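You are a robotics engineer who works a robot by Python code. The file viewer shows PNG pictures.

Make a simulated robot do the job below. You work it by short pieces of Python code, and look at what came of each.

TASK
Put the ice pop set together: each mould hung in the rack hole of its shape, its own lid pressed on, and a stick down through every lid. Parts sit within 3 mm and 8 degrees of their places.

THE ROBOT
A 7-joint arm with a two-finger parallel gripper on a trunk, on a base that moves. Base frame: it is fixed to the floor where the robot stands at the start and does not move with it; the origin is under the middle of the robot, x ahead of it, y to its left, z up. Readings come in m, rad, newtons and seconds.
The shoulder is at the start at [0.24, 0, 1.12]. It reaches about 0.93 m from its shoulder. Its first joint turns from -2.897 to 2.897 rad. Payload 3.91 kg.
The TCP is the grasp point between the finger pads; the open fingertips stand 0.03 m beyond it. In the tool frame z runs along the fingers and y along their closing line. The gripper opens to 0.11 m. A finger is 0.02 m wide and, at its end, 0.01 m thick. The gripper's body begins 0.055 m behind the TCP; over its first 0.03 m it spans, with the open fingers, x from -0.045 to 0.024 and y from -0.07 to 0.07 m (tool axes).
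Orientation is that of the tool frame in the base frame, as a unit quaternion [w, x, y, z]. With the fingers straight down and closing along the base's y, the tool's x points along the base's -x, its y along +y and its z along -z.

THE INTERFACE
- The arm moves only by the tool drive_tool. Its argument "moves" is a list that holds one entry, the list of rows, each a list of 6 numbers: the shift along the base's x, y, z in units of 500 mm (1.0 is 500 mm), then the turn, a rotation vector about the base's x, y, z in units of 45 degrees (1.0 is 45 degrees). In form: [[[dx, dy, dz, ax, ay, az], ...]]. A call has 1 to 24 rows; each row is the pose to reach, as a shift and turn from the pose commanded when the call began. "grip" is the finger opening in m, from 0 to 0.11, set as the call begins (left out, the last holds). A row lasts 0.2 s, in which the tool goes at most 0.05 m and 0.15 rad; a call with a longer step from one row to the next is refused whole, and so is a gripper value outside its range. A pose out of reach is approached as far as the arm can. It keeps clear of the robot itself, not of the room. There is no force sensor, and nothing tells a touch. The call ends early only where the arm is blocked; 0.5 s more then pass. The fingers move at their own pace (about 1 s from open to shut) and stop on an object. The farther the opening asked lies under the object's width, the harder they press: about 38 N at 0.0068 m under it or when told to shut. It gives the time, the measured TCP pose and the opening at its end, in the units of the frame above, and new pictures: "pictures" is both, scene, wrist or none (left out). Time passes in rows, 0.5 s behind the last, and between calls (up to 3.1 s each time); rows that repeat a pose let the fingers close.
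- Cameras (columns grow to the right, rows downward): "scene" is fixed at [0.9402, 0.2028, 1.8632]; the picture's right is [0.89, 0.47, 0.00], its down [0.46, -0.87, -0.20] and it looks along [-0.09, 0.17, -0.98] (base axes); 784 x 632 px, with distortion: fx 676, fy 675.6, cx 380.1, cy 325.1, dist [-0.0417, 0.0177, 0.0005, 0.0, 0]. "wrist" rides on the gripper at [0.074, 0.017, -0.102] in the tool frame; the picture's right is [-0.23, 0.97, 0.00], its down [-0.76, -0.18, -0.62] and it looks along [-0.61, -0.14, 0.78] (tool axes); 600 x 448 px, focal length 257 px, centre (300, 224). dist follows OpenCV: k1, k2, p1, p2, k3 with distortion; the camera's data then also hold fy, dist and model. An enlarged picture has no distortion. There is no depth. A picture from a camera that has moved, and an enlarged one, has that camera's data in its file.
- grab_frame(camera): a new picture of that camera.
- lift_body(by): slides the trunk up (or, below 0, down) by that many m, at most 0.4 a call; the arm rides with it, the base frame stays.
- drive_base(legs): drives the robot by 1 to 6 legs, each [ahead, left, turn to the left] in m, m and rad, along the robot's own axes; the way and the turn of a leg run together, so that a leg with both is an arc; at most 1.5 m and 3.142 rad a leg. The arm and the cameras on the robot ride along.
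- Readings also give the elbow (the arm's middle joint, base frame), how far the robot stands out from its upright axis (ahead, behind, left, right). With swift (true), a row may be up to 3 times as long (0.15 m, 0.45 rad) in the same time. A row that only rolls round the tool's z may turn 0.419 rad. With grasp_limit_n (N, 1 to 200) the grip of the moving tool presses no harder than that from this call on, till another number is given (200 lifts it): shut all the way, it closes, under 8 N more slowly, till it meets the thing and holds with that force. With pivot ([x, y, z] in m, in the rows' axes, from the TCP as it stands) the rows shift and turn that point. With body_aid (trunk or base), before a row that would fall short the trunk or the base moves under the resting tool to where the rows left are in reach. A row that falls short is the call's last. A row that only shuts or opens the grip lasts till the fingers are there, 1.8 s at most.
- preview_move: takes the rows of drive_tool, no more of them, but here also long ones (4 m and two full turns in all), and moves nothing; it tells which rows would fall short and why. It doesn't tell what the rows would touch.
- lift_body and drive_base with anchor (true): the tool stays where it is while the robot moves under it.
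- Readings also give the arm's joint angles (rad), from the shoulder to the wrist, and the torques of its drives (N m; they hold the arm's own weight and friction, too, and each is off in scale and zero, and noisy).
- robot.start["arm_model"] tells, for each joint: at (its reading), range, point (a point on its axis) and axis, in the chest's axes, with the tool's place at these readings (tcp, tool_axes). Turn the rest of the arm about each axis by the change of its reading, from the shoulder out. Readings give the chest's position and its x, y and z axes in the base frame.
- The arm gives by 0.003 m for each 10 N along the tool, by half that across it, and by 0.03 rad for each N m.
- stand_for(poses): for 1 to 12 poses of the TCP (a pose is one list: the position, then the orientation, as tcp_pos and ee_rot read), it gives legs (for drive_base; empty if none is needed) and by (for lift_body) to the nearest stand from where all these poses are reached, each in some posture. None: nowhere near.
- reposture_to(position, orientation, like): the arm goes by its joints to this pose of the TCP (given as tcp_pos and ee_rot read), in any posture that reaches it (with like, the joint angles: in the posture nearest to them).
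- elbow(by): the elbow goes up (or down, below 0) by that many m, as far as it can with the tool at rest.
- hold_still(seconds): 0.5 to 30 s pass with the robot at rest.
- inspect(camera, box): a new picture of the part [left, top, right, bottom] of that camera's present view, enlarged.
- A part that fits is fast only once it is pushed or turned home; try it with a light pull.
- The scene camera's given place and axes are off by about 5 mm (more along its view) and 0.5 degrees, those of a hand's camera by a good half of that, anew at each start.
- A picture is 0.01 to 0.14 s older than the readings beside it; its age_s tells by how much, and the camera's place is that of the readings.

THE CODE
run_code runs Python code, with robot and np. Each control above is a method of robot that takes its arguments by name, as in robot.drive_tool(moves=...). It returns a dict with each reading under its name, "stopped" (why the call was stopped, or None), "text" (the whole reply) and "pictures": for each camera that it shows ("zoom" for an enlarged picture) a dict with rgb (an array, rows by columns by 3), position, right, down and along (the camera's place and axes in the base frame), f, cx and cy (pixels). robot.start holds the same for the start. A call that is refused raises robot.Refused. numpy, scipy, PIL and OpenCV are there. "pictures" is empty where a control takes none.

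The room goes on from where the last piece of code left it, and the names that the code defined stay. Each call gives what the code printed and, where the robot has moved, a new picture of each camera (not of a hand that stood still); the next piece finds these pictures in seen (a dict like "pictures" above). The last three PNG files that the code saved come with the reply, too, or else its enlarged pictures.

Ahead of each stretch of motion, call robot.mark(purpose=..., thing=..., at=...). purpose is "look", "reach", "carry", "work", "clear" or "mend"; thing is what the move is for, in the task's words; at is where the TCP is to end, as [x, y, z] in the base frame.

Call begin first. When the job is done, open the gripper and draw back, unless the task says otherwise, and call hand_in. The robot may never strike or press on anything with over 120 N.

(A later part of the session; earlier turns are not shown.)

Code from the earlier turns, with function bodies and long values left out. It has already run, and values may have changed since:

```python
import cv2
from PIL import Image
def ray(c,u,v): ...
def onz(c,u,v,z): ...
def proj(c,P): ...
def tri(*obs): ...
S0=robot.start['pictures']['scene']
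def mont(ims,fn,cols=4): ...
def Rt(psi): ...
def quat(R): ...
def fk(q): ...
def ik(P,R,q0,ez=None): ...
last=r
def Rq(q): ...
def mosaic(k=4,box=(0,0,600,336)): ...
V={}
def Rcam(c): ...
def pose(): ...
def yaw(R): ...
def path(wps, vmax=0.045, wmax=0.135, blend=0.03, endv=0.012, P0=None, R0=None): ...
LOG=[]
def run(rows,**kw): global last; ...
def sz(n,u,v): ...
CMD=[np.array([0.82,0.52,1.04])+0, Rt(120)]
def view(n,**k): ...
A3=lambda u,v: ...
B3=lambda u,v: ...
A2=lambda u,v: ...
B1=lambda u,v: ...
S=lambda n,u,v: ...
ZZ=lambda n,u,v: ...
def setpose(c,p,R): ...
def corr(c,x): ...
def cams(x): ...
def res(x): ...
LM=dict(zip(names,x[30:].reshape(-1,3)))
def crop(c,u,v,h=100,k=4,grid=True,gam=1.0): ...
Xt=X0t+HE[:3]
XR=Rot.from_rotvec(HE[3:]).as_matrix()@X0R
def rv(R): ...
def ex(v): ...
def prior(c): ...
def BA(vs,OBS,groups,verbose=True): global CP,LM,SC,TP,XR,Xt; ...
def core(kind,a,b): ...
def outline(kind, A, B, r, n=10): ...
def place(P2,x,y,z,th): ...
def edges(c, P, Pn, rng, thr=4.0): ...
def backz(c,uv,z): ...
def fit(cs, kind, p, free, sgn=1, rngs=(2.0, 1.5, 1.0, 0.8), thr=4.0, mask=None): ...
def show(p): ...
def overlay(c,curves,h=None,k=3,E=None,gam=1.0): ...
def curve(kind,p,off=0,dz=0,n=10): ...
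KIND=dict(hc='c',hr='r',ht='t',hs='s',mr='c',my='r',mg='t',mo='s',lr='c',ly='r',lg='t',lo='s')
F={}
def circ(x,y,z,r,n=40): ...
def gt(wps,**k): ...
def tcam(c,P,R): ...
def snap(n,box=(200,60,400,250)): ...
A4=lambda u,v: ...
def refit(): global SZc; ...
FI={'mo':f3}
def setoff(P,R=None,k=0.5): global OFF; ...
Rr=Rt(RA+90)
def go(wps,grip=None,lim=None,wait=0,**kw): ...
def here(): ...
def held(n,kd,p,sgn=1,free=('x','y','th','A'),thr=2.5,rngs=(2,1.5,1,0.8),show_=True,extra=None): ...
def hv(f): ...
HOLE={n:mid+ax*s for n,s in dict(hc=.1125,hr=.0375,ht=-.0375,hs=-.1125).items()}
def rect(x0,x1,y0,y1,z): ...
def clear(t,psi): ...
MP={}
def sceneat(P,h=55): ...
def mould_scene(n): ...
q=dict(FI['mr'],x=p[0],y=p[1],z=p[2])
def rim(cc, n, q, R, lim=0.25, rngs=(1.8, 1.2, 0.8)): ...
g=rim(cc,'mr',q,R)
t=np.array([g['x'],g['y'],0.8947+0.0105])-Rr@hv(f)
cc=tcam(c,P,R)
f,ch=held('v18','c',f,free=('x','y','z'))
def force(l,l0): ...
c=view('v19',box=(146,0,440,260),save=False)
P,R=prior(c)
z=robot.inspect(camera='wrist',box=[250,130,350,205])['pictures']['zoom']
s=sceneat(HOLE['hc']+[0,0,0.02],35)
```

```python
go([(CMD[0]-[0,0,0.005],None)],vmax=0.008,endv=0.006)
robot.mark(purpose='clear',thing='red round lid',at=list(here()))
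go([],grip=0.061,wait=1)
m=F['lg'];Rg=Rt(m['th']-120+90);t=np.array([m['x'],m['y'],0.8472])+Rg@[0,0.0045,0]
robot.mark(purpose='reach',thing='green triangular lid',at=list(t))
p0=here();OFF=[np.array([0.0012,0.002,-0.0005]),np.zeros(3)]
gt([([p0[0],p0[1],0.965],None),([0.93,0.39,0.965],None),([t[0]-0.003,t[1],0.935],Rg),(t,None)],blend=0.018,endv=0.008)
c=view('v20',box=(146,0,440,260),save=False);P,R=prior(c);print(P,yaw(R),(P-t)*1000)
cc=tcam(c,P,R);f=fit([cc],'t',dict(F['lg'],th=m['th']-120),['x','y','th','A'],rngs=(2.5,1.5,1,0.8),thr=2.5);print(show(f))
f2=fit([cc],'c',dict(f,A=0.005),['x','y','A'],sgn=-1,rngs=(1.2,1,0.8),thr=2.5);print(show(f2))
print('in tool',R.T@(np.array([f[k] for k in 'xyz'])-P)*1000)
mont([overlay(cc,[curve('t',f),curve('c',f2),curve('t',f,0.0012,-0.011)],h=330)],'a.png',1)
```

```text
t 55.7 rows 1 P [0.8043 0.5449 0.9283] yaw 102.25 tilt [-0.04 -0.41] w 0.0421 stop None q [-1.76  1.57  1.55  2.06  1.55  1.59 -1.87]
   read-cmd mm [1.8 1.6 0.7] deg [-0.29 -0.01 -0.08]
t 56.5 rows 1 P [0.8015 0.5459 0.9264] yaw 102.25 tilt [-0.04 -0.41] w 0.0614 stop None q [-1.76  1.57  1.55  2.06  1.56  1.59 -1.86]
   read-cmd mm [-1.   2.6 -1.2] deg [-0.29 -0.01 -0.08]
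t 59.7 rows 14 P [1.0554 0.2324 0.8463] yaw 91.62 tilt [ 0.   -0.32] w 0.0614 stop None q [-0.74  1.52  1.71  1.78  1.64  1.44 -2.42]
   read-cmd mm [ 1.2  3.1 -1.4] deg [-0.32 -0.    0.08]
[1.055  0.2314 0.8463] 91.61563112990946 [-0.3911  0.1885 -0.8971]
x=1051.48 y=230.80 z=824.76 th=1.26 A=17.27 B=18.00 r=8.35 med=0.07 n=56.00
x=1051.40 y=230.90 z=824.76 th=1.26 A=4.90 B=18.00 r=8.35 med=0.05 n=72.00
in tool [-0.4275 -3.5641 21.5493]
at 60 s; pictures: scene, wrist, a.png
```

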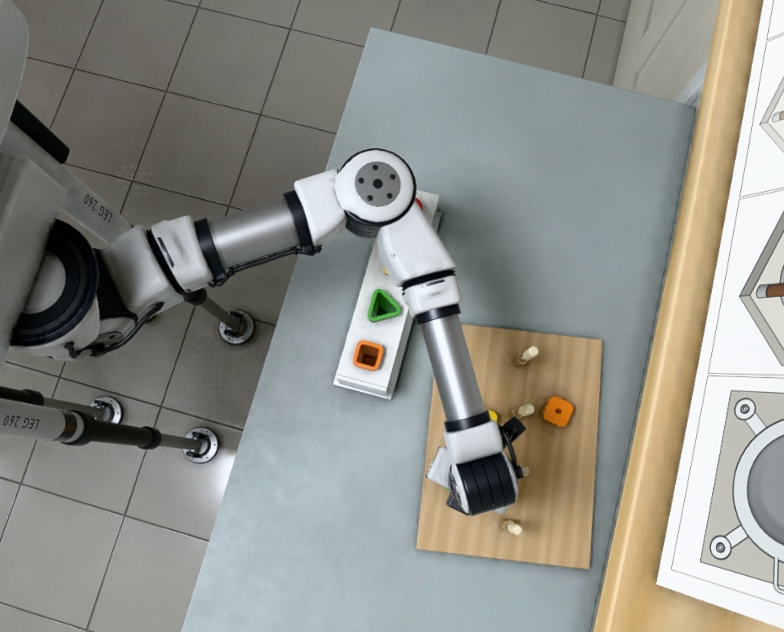

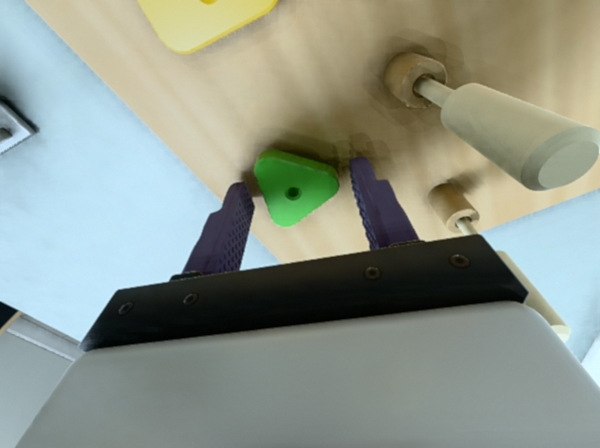

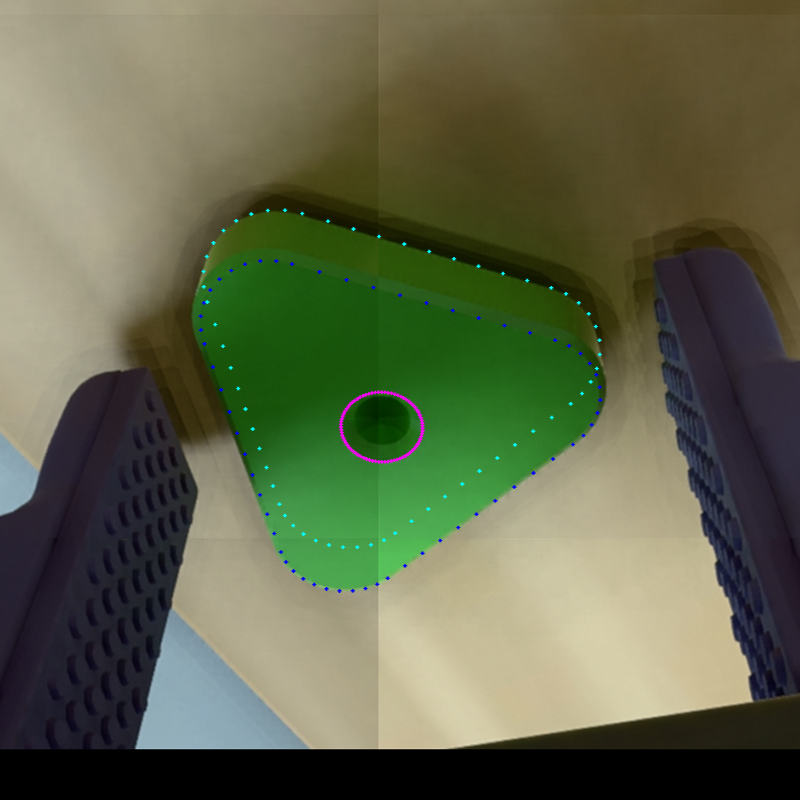

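```python
F['lg'].update(A=0.01725,r=0.00825);F['ly'].update(A=0.02575,B=0.01375,r=0.00875);F['lo'].update(A=0.01875,r=0.00875)
setoff(P,R)
Rg=Rt(f['th']+90)
gt([(np.array([f['x'],f['y'],P[2]])+Rg@[0,0.0045,0],Rg)],grip=0.0,lim=40)
c=view('g6',box=(146,60,440,260),save=False)
f,ch=held('g6','t',dict(F['lg'],x=0,y=0.0045,z=-0.0215,th=-90),free=('x','y','th','z'))
assert 0.040<last['gripper_width']<0.047 and f['med']<0.15
q=MP['mg'];Rp=Rt(q['th']-f['th']);t=np.array([q['x'],q['y'],0.8947+0.0107])-Rp@hv(f)
robot.mark(purpose='carry',thing='green triangular lid',at=list(t))
p0=here();OFF=[np.array([0.001,0.0015,-0.001]),np.zeros(3)]
gt([([p0[0],p0[1],0.90],None),([0.985,0.28,0.962],None),([t[0],t[1],0.972],Rp),([t[0],t[1],0.947],None)],blend=0.015,endv=0.008)
c=view('v21',box=(146,0,440,260),save=False);P,R=prior(c);print(P,yaw(R),(P-t)*1000)
cc=tcam(c,P,R)
f,ch=held('v21','t',f,free=('x','y','th','z'))
g=rim(cc,'mg',q,R,lim=-0.1)
mont([overlay(cc,[curve('t',g),curve('t',g,-0.0046),curve('t',g,0.0004,-0.012)],h=260,k=0.7,gam=0.9)],'a.png',1)
```

```text
t 60.9 rows 1 P [1.0563 0.2316 0.8464] yaw 91.13 tilt [-0.24 -0.08] w 0.044 stop None q [-0.74  1.52  1.71  1.78  1.64  1.44 -2.42]
   read-cmd mm [ 1.1  2.9 -1.3] deg [-0.24  0.23 -0.09]
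held x=0.72 y=4.40 z=-20.70 th=-89.93 A=17.25 B=18.00 r=8.25 med=0.07 n=59.00
t 63.5 rows 11 P [0.8407 0.3967 0.9458] yaw 102.34 tilt [ 0.09 -0.07] w 0.044 stop None q [-1.56  1.62  1.5   2.33  1.49  1.58 -2.34]
   read-cmd mm [ 0.9  1.7 -2.2] deg [-0.07 -0.09 -0.17]
[0.8401 0.3969 0.9456] 102.40214805298307 [-0.7776  0.4439 19.5023]
held x=0.56 y=4.46 z=-20.94 th=-90.23 A=17.25 B=18.00 r=8.25 med=0.09 n=52.00
rim x=836.41 y=396.65 z=894.70 th=12.57 A=17.85 B=17.60 r=8.85 med=0.10 n=26.00 tool shift [0.3968 0.1085 0.    ]
at 64 s; pictures: scene, wrist, a.png
```

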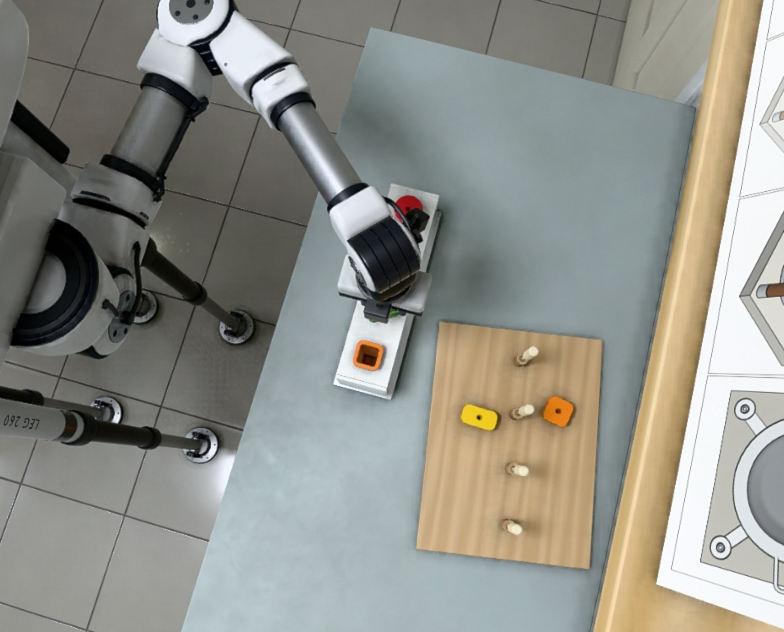

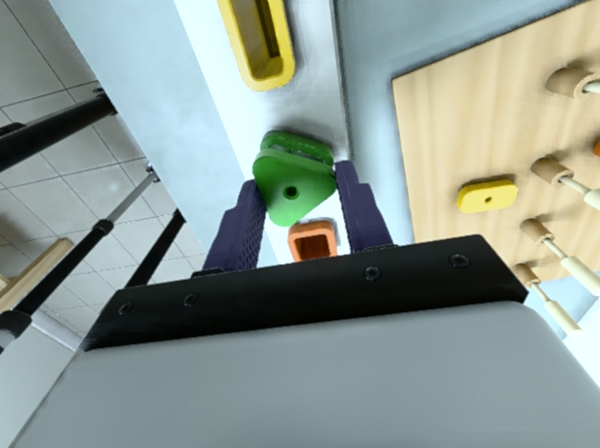

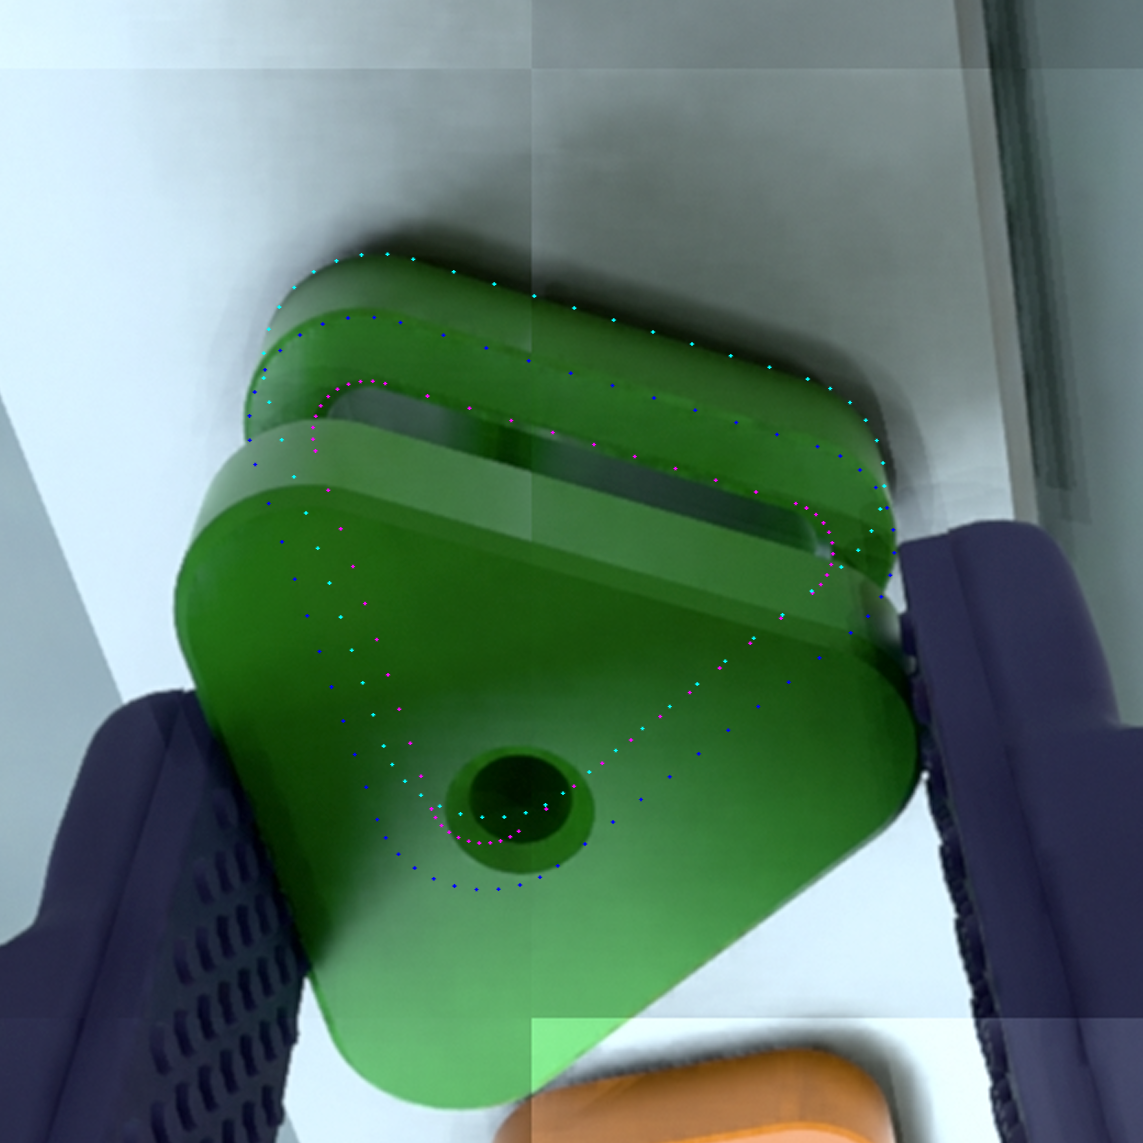

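```python
def press(name,n,ln,g,f,P,R,tag,over=0.009):
    global c,t
    setoff(P,R,0.5)
    Rp=Rt(g['th']-f['th']);t=np.array([g['x'],g['y'],0.8947+0.0107])-Rp@hv(f);print('target',t,(t-P)*1000,yaw(Rp))
    robot.mark(purpose='work',thing=name,at=list(t))
    gt([([t[0],t[1],P[2]-0.004],Rp),(t-[0,0,over],None)],blend=0.002,vmax=0.0065,endv=0.003)
    print('force',force(LOG[-1],LOG[-2]))
    c=snap(tag+'a',(235,125,365,235));P,R=prior(c);print('at',(P-t)*1000)
    im=[c['rgb']]
    if abs(P[2]-t[2])<0.0025:
        go([(CMD[0]+[0,0,over+0.0035],None)],vmax=0.008,endv=0.005)
        c=snap(tag+'b',(235,125,365,235));P,R=prior(c);print('at',(P-t)*1000);im.append(c['rgb'])
    mont([cv2.resize((255*(i/255.)**0.7).astype(np.uint8),None,fx=1.4,fy=1.4,interpolation=cv2.INTER_CUBIC) for i in im],'a.png',2)
press('green triangular lid','mg','lg',g,f,P,R,'p2')
```

```text
target [0.8409 0.3971 0.9263] [  0.8131   0.1619 -19.2583] 102.80201741525642
t 64.9 rows 6 P [0.8407 0.3965 0.9273] yaw 102.91 tilt [-0.09  0.07] w 0.044 stop None q [-1.55  1.6   1.56  2.32  1.54  1.56 -2.35]
   read-cmd mm [0.  1.3 7.6] deg [0.07 0.02 0.06]
force [  1.1886   1.2019 -19.9678]
at [-0.2357 -0.1468  1.4222]
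t 65.7 rows 2 P [0.8427 0.3989 0.9296] yaw 102.82 tilt [-0.02  0.16] w 0.044 stop None q [-1.55  1.61  1.55  2.33  1.53  1.57 -2.35]
   read-cmd mm [ 2.   3.7 -2.6] deg [ 0.16 -0.05 -0.03]
at [1.6537 0.9452 3.7911]
at 66 s; pictures: scene, wrist, a.png
```

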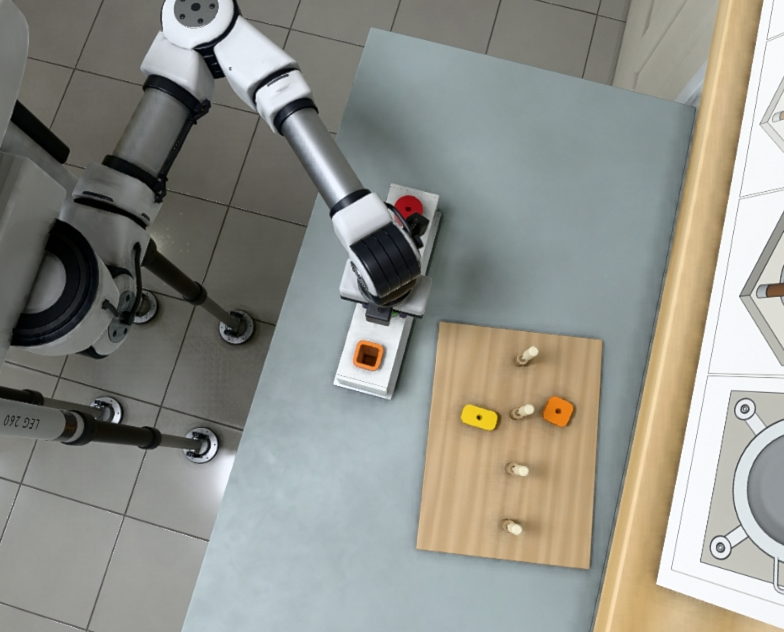

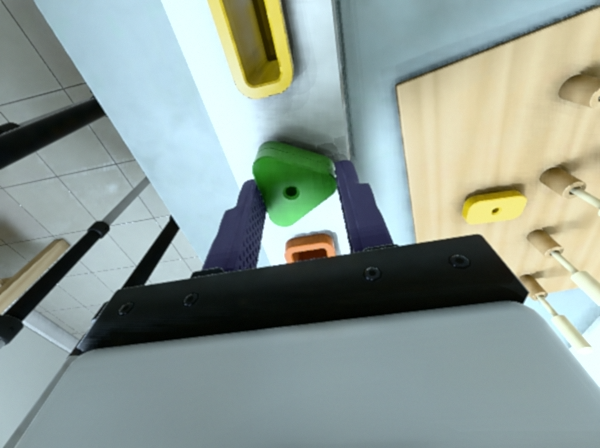

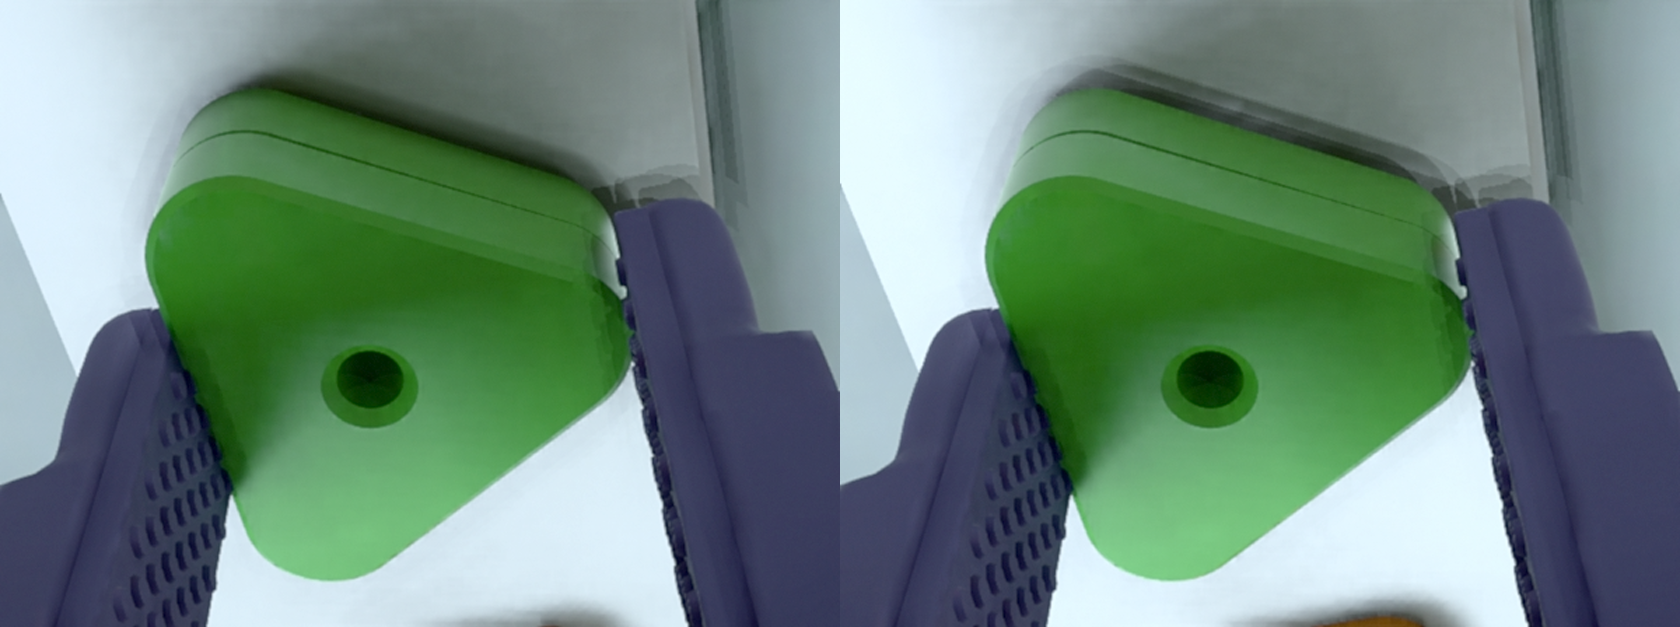

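```python
robot.mark(purpose='clear',thing='green triangular lid',at=list(t))
run(np.array([[0,0,-0.003/0.5,0,0,0]]*2),grip=0.058);CMD[0]=CMD[0]-[0,0,0.003]
m=F['ly'];Rg=Rt(m['th']);t=np.array([m['x'],m['y'],0.8472])
robot.mark(purpose='reach',thing='yellow oblong lid',at=list(t))
p0=here();OFF=[np.array([0.0012,0.002,-0.001]),np.zeros(3)]
gt([([p0[0],p0[1],0.965],None),([0.96,0.35,0.965],Rt(40)),([t[0]-0.005,t[1],0.94],Rg),(t,None)],blend=0.018,endv=0.008,grip=0.052)
c=view('v22',box=(146,0,440,260),save=False);P,R=prior(c);print(P,yaw(R),(P-t)*1000)
cc=tcam(c,P,R);f=fit([cc],'r',F['ly'],['x','y','th','A','B'],rngs=(2.5,1.5,1,0.8),thr=2.5);print(show(f))
f2=fit([cc],'c',dict(f,A=0.005),['x','y','A'],sgn=-1,rngs=(1.2,1,0.8),thr=2.5);print(show(f2))
print('in tool',R.T@(np.array([f[k] for k in 'xyz'])-P)*1000)
mont([overlay(cc,[curve('r',f),curve('c',f2),curve('r',f,0.0012,-0.011)],h=330)],'a.png',1)
```

```text
t 66.5 rows 2 P [0.8426 0.3969 0.9293] yaw 102.75 tilt [ 0.34 -0.13] w 0.0579 stop None q [-1.55  1.6   1.55  2.33  1.53  1.56 -2.35]
t 70.3 rows 17 P [1.0375 0.3245 0.8478] yaw 10.44 tilt [-0.23 -0.02] w 0.0517 stop None q [-0.94  1.49  1.67  1.8   1.67  1.49 -0.83]
   read-cmd mm [ 0.4  2.  -0.4] deg [-0.02  0.23 -0.13]
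[1.0364 0.3243 0.848 ] 10.486517917438759 [-1.9186 -0.1627  0.7782]
x=1037.85 y=325.38 z=824.76 th=10.49 A=25.93 B=13.81 r=8.75 med=0.04 n=78.00
x=1037.99 y=325.41 z=824.76 th=10.49 A=4.96 B=13.81 r=8.75 med=0.03 n=78.00
in tool [ 1.6922 -0.7748 23.2185]
at 70 s; pictures: scene, wrist, a.png
```

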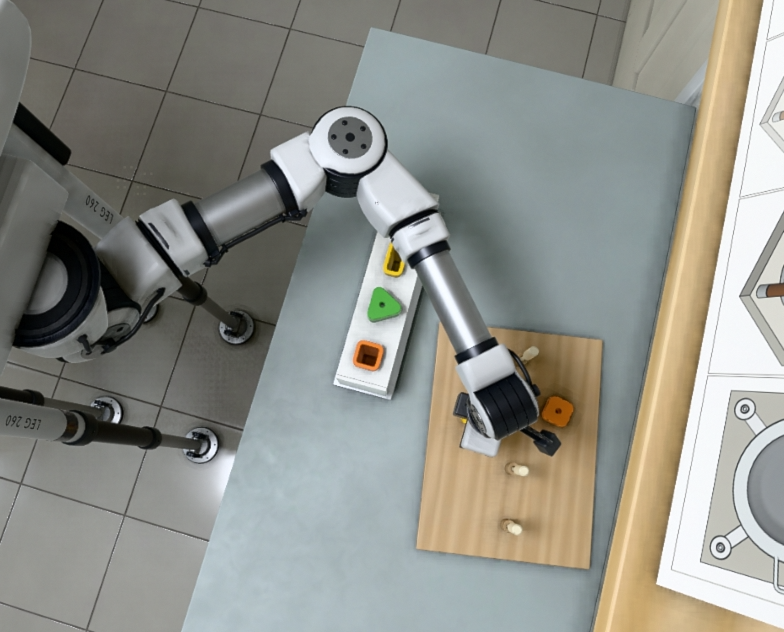

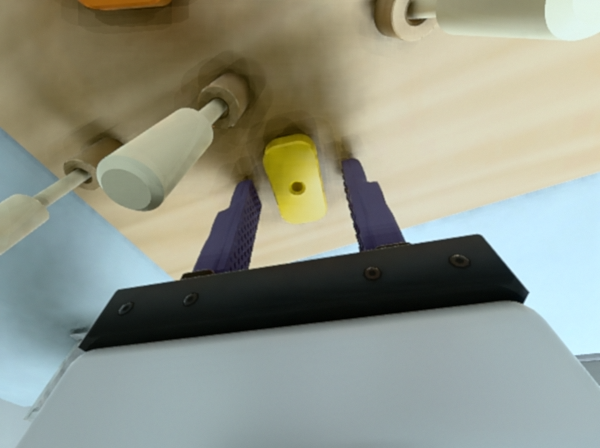

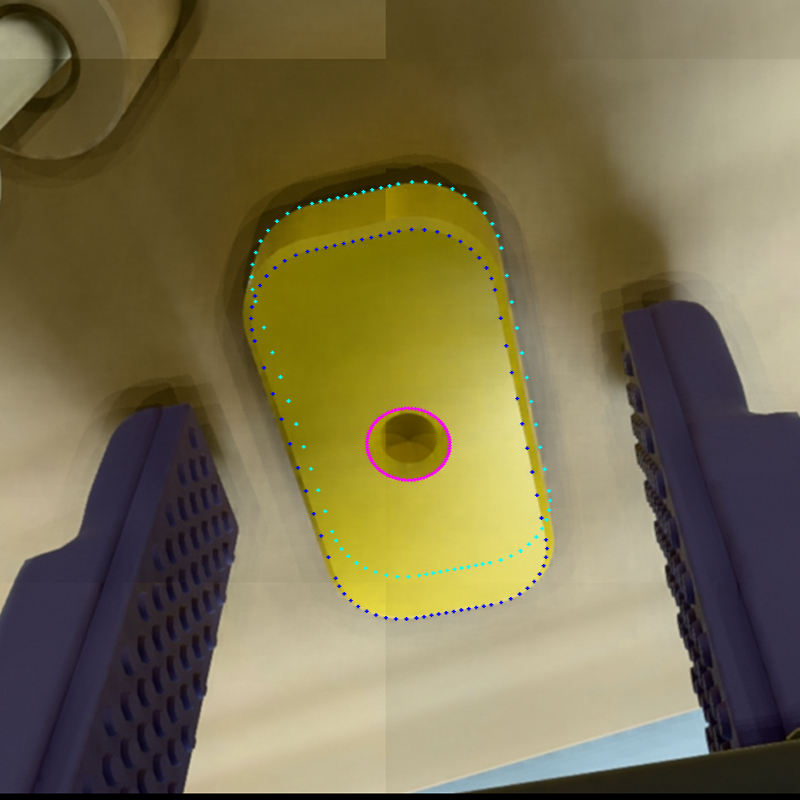

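```python
setoff(P,R)
Rg=Rt(f['th'])
gt([(np.array([f['x'],f['y'],P[2]-0.001])+Rg@[0.0004,0,0],Rg)],grip=0.0,lim=40)
c=view('g7',box=(146,60,440,260),save=False)
f,ch=held('g7','r',dict(F['ly'],x=0,y=0,z=-0.0215,th=0),free=('x','y','th','z'))
assert 0.024<last['gripper_width']<0.031 and f['med']<0.15
p=HOLE['hr']+[0,0,0.012];q=dict(FI['my'],x=p[0],y=p[1],z=p[2],th=102.26)
# the yellow mould as last seen whole from the wrist
cv=tcam(V['v21'],*prior(V['v21']));q=fit([cv],'r',q,['x','y','th'],sgn=-1,thr=2.5);print(show(q))
Rp=Rt(q['th']-f['th']);t=np.array([q['x'],q['y'],0.8947+0.0107])-Rp@hv(f)
robot.mark(purpose='carry',thing='yellow oblong lid',at=list(t))
p0=here();OFF=[np.array([0.001,0.0015,-0.0015]),np.zeros(3)]
gt([([p0[0],p0[1],0.90],None),([0.98,0.36,0.962],Rt(40)),([t[0],t[1],0.972],Rp),([t[0],t[1],0.947],None)],blend=0.015,endv=0.008)
c=view('v23',box=(146,0,440,260),save=False);P,R=prior(c);print(P,yaw(R),(P-t)*1000)
cc=tcam(c,P,R)
f,ch=held('v23','r',f,free=('x','y','th','z'))
g=rim(cc,'my',q,R,lim=0.1)
mont([overlay(cc,[curve('r',g),curve('r',g,-0.0046),curve('r',g,0.0004,-0.012)],h=260,k=0.7,gam=0.9)],'a.png',1)
```

```text
t 71.3 rows 1 P [1.0403 0.3254 0.8466] yaw 10.44 tilt [-0.24  0.09] w 0.0276 stop None q [-0.93  1.49  1.68  1.78  1.67  1.49 -0.82]
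   read-cmd mm [ 1.3  1.8 -0.6] deg [ 0.11  0.33 -0.09]
held x=-1.50 y=0.12 z=-20.82 th=-0.20 A=25.75 B=13.75 r=8.75 med=0.05 n=73.00
x=820.02 y=471.30 z=894.70 th=102.28 A=21.75 B=9.75 r=4.75 med=0.02 n=46.00
t 74.9 rows 16 P [0.8196 0.473  0.9482] yaw 102.50 tilt [-0.09  0.07] w 0.0276 stop None q [-1.7   1.63  1.5   2.22  1.48  1.59 -2.09]
   read-cmd mm [ 0.8  1.7 -0.3] deg [0.07 0.09 0.02]
[0.8195 0.4727 0.9476] 102.52507990875232 [-0.2706 -0.0726 21.3726]
held x=1.03 y=-0.16 z=-17.82 th=0.12 A=25.75 B=13.75 r=8.75 med=0.16 n=77.00
rim x=820.57 y=470.56 z=894.70 th=102.28 A=26.35 B=14.35 r=9.35 med=0.10 n=28.00 tool shift [-0.842   0.3751 -0.0015]
at 75 s; pictures: scene, wrist, a.png
```

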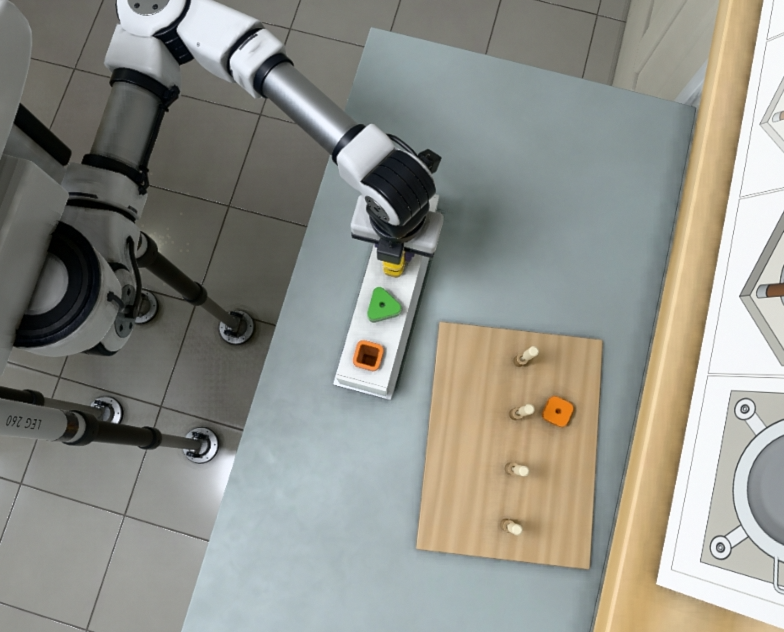

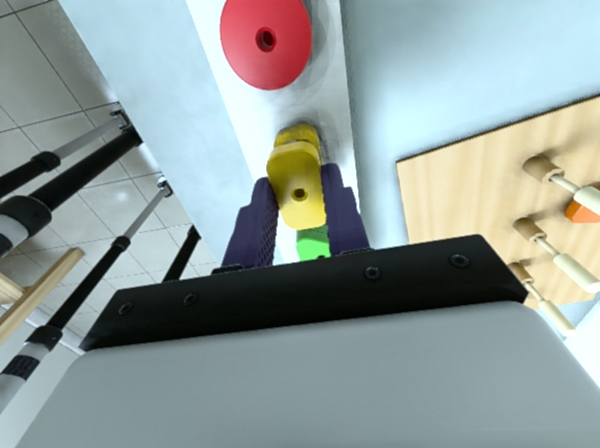

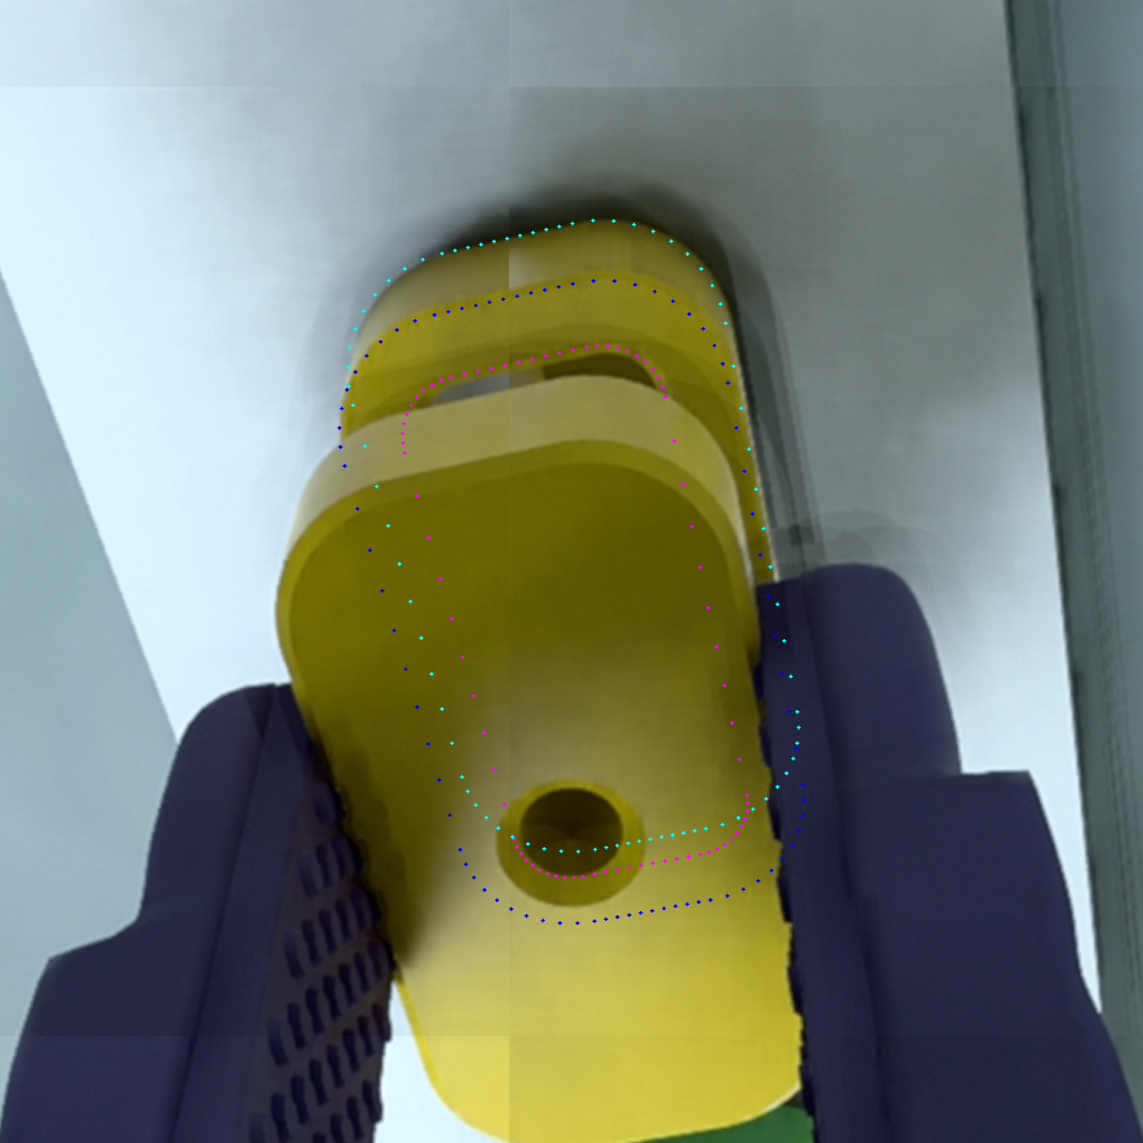

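```python
f,ch0=held('g7','r',dict(F['ly'],x=-0.0015,y=0,z=-0.0208,th=0),free=('x','y','th','z'),rngs=(0.8,0.6))
for n in['g7','v23']: held(n,'c',dict(f,A=0.005),sgn=-1,free=('x','y','A'),rngs=(1.2,0.8))
mont([overlay(x_,[curve('r',f),curve('c',dict(f,A=0.005))],h=240) for x_ in(ch0,ch)],'a.png',2)
```

```text
held x=-1.44 y=0.09 z=-20.73 th=-0.05 A=25.75 B=13.75 r=8.75 med=0.04 n=72.00
held x=-1.30 y=0.07 z=-20.73 th=-0.05 A=4.94 B=13.75 r=8.75 med=0.02 n=80.00
held x=-1.34 y=0.07 z=-20.73 th=-0.05 A=4.92 B=13.75 r=8.75 med=0.02 n=80.00
at 75 s; pictures: a.png
```

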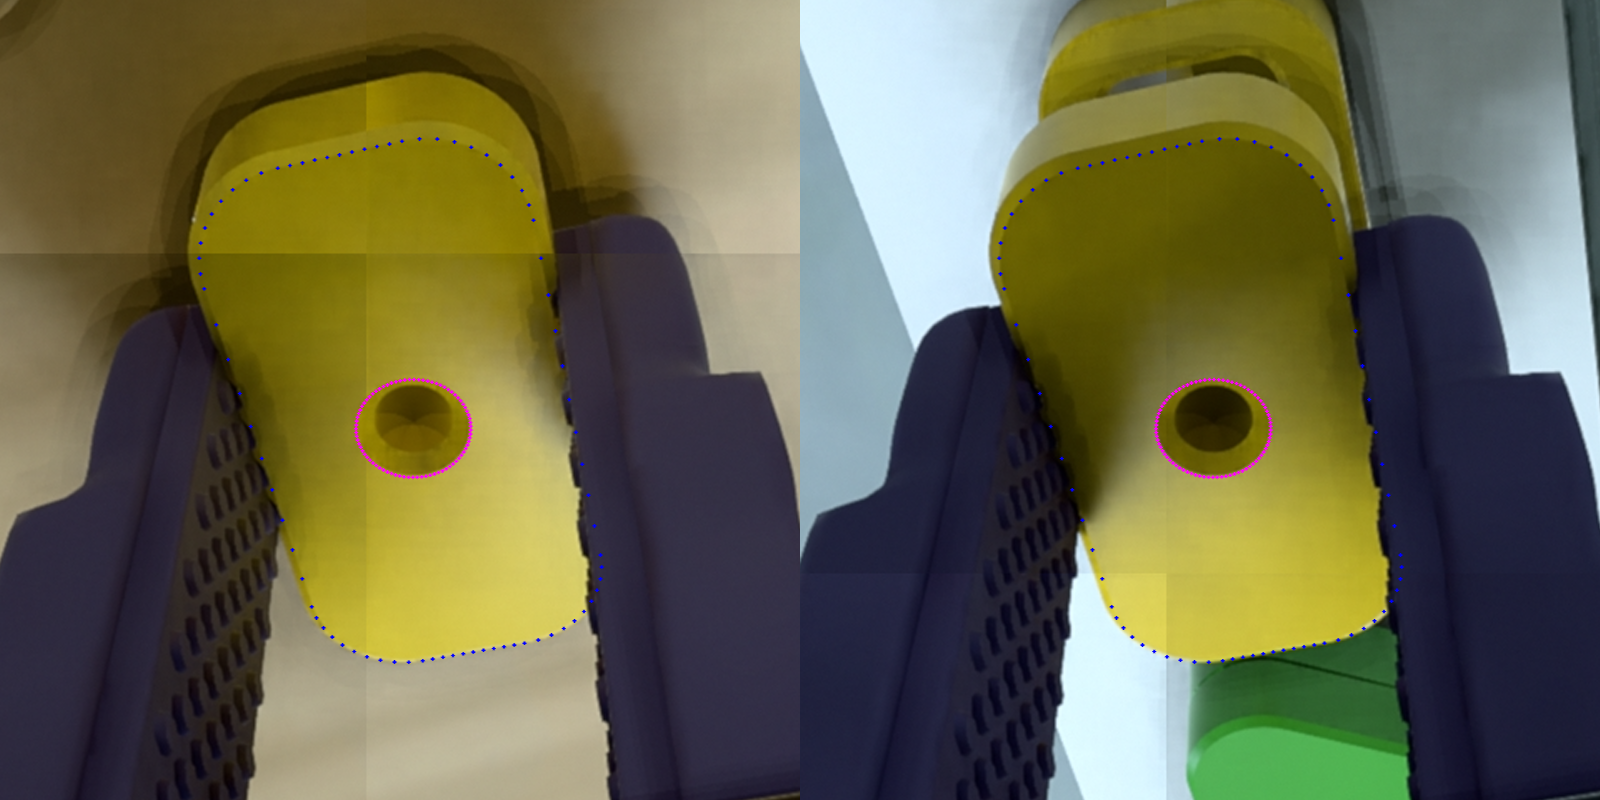

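```python
press('yellow oblong lid','my','ly',g,f,P,R,'p3')
```

```text
target [0.8203 0.472  0.9261] [  0.8033  -0.7257 -21.465 ] 102.33610005222634
t 76.3 rows 6 P [0.819  0.4735 0.9267] yaw 102.50 tilt [0.14 0.18] w 0.0276 stop None q [-1.69  1.61  1.55  2.22  1.53  1.56 -2.09]
   read-cmd mm [-0.6  2.9  8.7] deg [ 0.22 -0.12  0.19]
force [ -1.911   -1.4344 -25.22  ]
at [-1.381   1.1213  1.0933]
t 77.1 rows 2 P [0.8198 0.4723 0.9287] yaw 102.34 tilt [0.14 0.18] w 0.0276 stop None q [-1.7   1.62  1.54  2.22  1.52  1.57 -2.09]
   read-cmd mm [ 0.2  1.7 -1.8] deg [ 0.22 -0.12  0.02]
at [-0.7134  0.4276  2.7262]
at 77 s; pictures: scene, wrist, a.png
```

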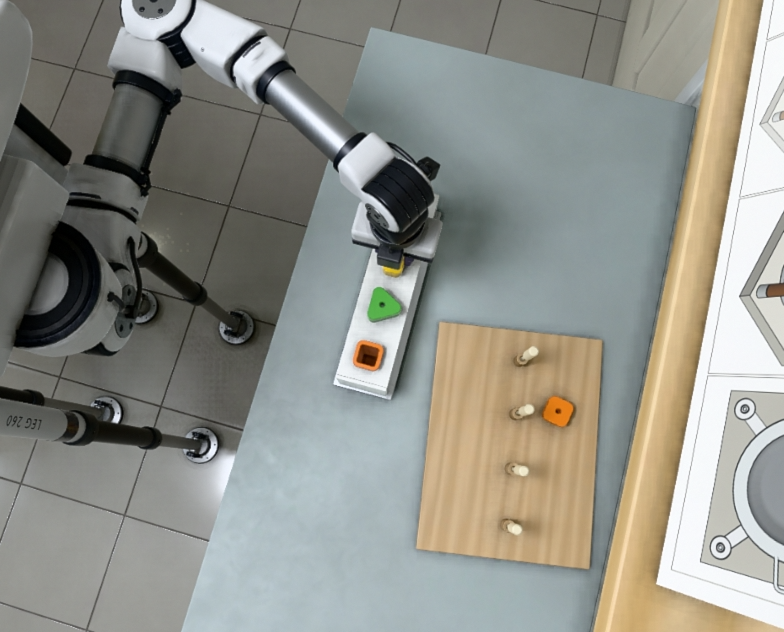

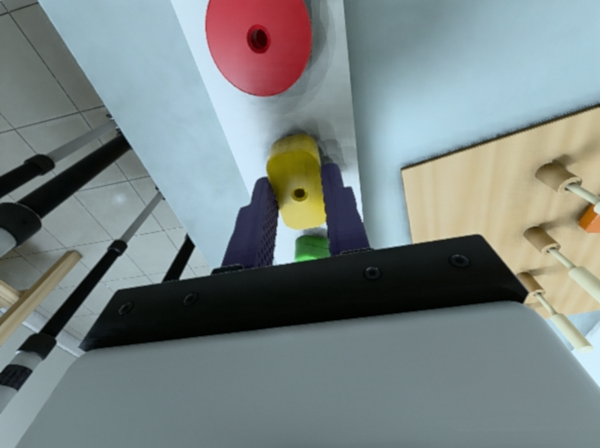

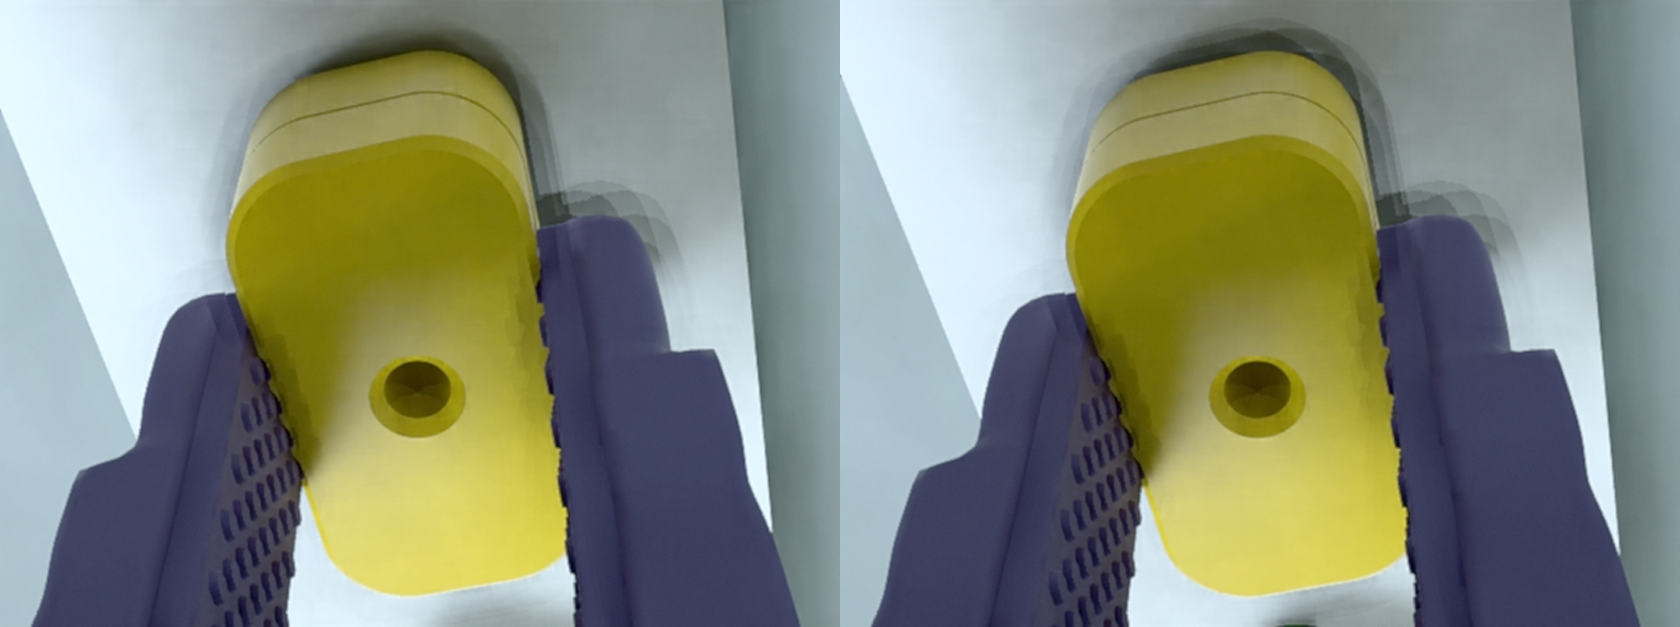

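```python
nn=np.array([np.cos(np.radians(12.3)),np.sin(np.radians(12.3)),0])
c16=V['v16'];P16,R16=prior(c16);b=setpose(seen['wrist'],P16+R16@Xt,R16@XR)
for uv in[(534,2),(505,120),(481,230),(470,100)]: p=onz(b,*uv,0.80);print(p,p@nn)
Sc=setpose(S0,*SC)
for z in(0.94,0.96,0.99): p=onz(Sc,561,443,z);print(z,Rt(10.5).T@(p-[1.0375,0.3245,0.848]))
print(LM['lo']@nn)
```

```text
[1.2635 0.4081 0.8   ] 1.321411135844913
[1.2744 0.3554 0.8   ] 1.3208994282413262
[1.2945 0.2705 0.8   ] 1.3223970895304096
[1.2499 0.3671 0.8   ] 1.2993979150654404
0.94 [ 0.102   0.0129 -0.092 ]
0.96 [ 0.0972  0.0148 -0.112 ]
0.99 [ 0.0901  0.0177 -0.142 ]
1.1978908300339213
at 77 s; pictures: none, as the robot has not moved
```

```python
robot.mark(purpose='clear',thing='yellow oblong lid',at=list(t))
run(np.array([[0,0,-0.003/0.5,0,0,0]]*2),grip=0.056);CMD[0]=CMD[0]-[0,0,0.003]
m=F['lo'];Rg=Rt(m['th']);t=np.array([m['x']+0.001,m['y'],0.8475])
robot.mark(purpose='reach',thing='orange square lid',at=list(t))
p0=here();OFF=[np.array([0.0005,0.002,-0.001]),np.zeros(3)]
gt([([p0[0],p0[1],0.962],None),([t[0],t[1],0.958],Rg),(t,None)],blend=0.015,endv=0.008)
c=view('v24',box=(146,0,440,260),save=False);P,R=prior(c);print(P,yaw(R),(P-t)*1000)
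cc=tcam(c,P,R);f=fit([cc],'s',F['lo'],['x','y','th','A'],rngs=(2.5,1.5,1,0.8),thr=2.5);print(show(f))
f2=fit([cc],'c',dict(f,A=0.005),['x','y','A'],sgn=-1,rngs=(1.2,1,0.8),thr=2.5);print(show(f2))
print('in tool',R.T@(np.array([f[k] for k in 'xyz'])-P)*1000)
mont([overlay(cc,[curve('s',f),curve('c',f2),curve('s',f,0.0012,-0.011)],h=330)],'a.png',1)
```

```text
t 78.0 rows 2 P [0.8194 0.4726 0.9255] yaw 102.34 tilt [0.14 0.18] w 0.0557 stop None q [-1.7   1.61  1.55  2.22  1.53  1.56 -2.09]
t 82.3 rows 19 P [1.1414 0.3891 0.8484] yaw 1.03 tilt [-0.23 -0.  ] w 0.0557 stop None q [-0.73  1.49  1.64  1.26  1.62  1.49 -0.34]
   read-cmd mm [-0.8  3.2 -0.1] deg [-0.    0.23 -0.11]
[1.1413 0.389  0.8488] 1.0963952754815633 [-1.3433  1.1163  1.2811]
x=1140.53 y=389.24 z=824.76 th=0.93 A=18.84 B=20.30 r=8.75 med=0.04 n=80.00
x=1140.58 y=389.23 z=824.76 th=0.93 A=4.98 B=20.30 r=8.75 med=0.03 n=78.00
in tool [-0.7012 -0.2114 24.0295]
at 82 s; pictures: scene, wrist, a.png
```

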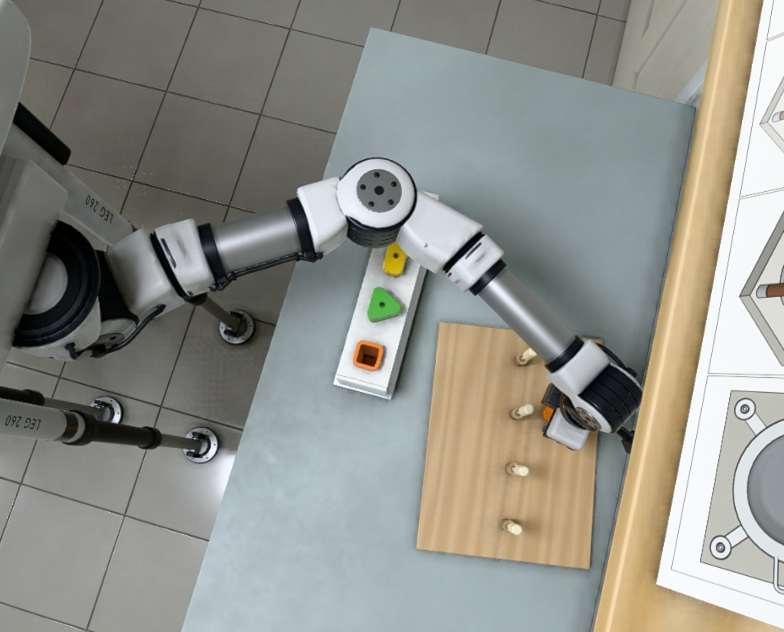

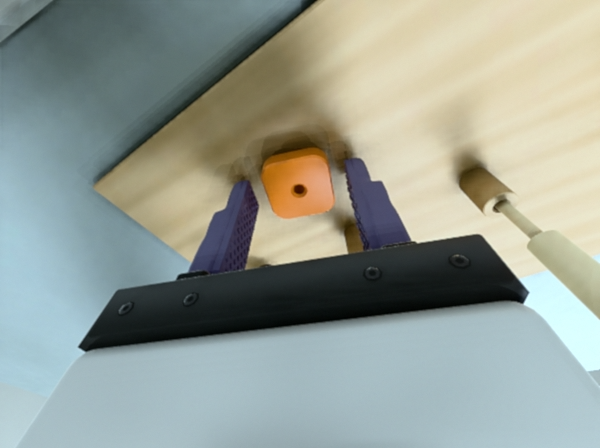

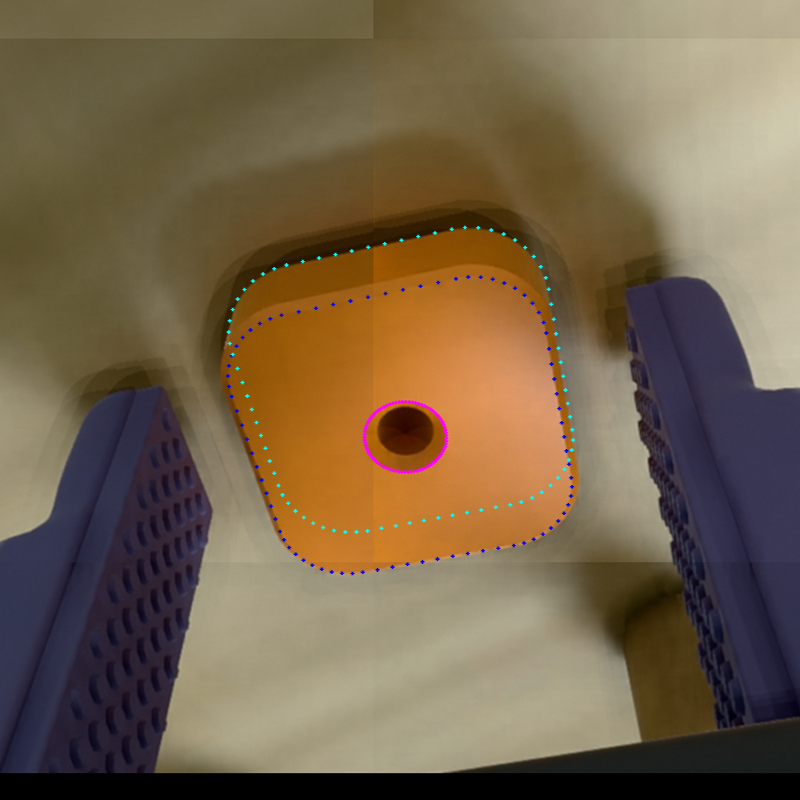

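```python
setoff(P,R)
mould_scene('mo')
Rg=Rt(f['th'])
gt([([P[0],P[1],P[2]-0.0016],Rg)],grip=0.0,lim=40)
c=view('g8',box=(146,60,440,260),save=False)
f,ch0=held('g8','s',dict(F['lo'],x=0,y=0,z=-0.0215,th=0),free=('x','y','th','z'),rngs=(1.5,1,0.8,0.6))
assert 0.035<last['gripper_width']<0.041 and f['med']<0.15
q=MP['mo'];Rp=Rt(q['th']-f['th']);t=np.array([q['x'],q['y'],0.8947+0.0107])-Rp@hv(f)
robot.mark(purpose='carry',thing='orange square lid',at=list(t))
p0=here();OFF=[np.array([0.0005,0.002,-0.001]),np.zeros(3)]
gt([([p0[0],p0[1],0.963],None),([1.07,0.394,0.966],None),([t[0],t[1],0.972],Rp),([t[0],t[1],0.947],None)],blend=0.012,endv=0.008)
c=view('v25',box=(146,0,440,260),save=False);P,R=prior(c);print(P,yaw(R),(P-t)*1000)
cc=tcam(c,P,R)
for n in['g8','v25']: held(n,'c',dict(f,A=0.005),sgn=-1,free=('x','y','A'),rngs=(1.2,0.8))
g=rim(cc,'mo',q,R,lim=0.1)
mont([overlay(cc,[curve('s',g),curve('s',g,-0.0046),curve('s',g,0.0004,-0.012)],h=260,k=0.9,gam=0.9),overlay(ch0,[curve('s',f)],h=260,k=0.9)],'a.png',2)
```

```text
mo x=851.11 y=322.68 z=894.70 th=12.28 A=14.75 B=20.80 r=4.75 med=0.04 n=80.00 off [-0.8658 -0.5665]
t 83.5 rows 1 P [1.1433 0.3899 0.8463] yaw 1.03 tilt [0.11 0.23] w 0.0376 stop None q [-0.73  1.49  1.64  1.27  1.63  1.48 -0.34]
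   read-cmd mm [ 1.1  4.  -0.6] deg [0.23 0.03 0.08]
held x=-0.64 y=0.09 z=-21.21 th=-0.18 A=18.75 B=20.30 r=8.75 med=0.05 n=75.00
t 86.7 rows 13 P [0.8523 0.3235 0.9481] yaw 12.52 tilt [-0.11 -0.01] w 0.0376 stop None q [-1.38  1.59  1.49  2.4   1.5   1.62 -1.02]
   read-cmd mm [1.  2.8 0.1] deg [-0.01  0.11  0.06]
[0.8519 0.323  0.9479] 12.525200478303317 [ 0.1618  0.2437 21.2457]
held x=-0.61 y=0.09 z=-21.21 th=-0.18 A=4.95 B=20.30 r=8.75 med=0.03 n=79.00
held x=-0.58 y=0.10 z=-21.21 th=-0.18 A=4.96 B=20.30 r=8.75 med=0.03 n=71.00
rim x=850.04 y=323.31 z=894.70 th=12.28 A=19.35 B=25.40 r=9.35 med=0.05 n=24.00 tool shift [-0.9075 -0.844   0.0015]
at 87 s; pictures: scene, wrist, a.png
```

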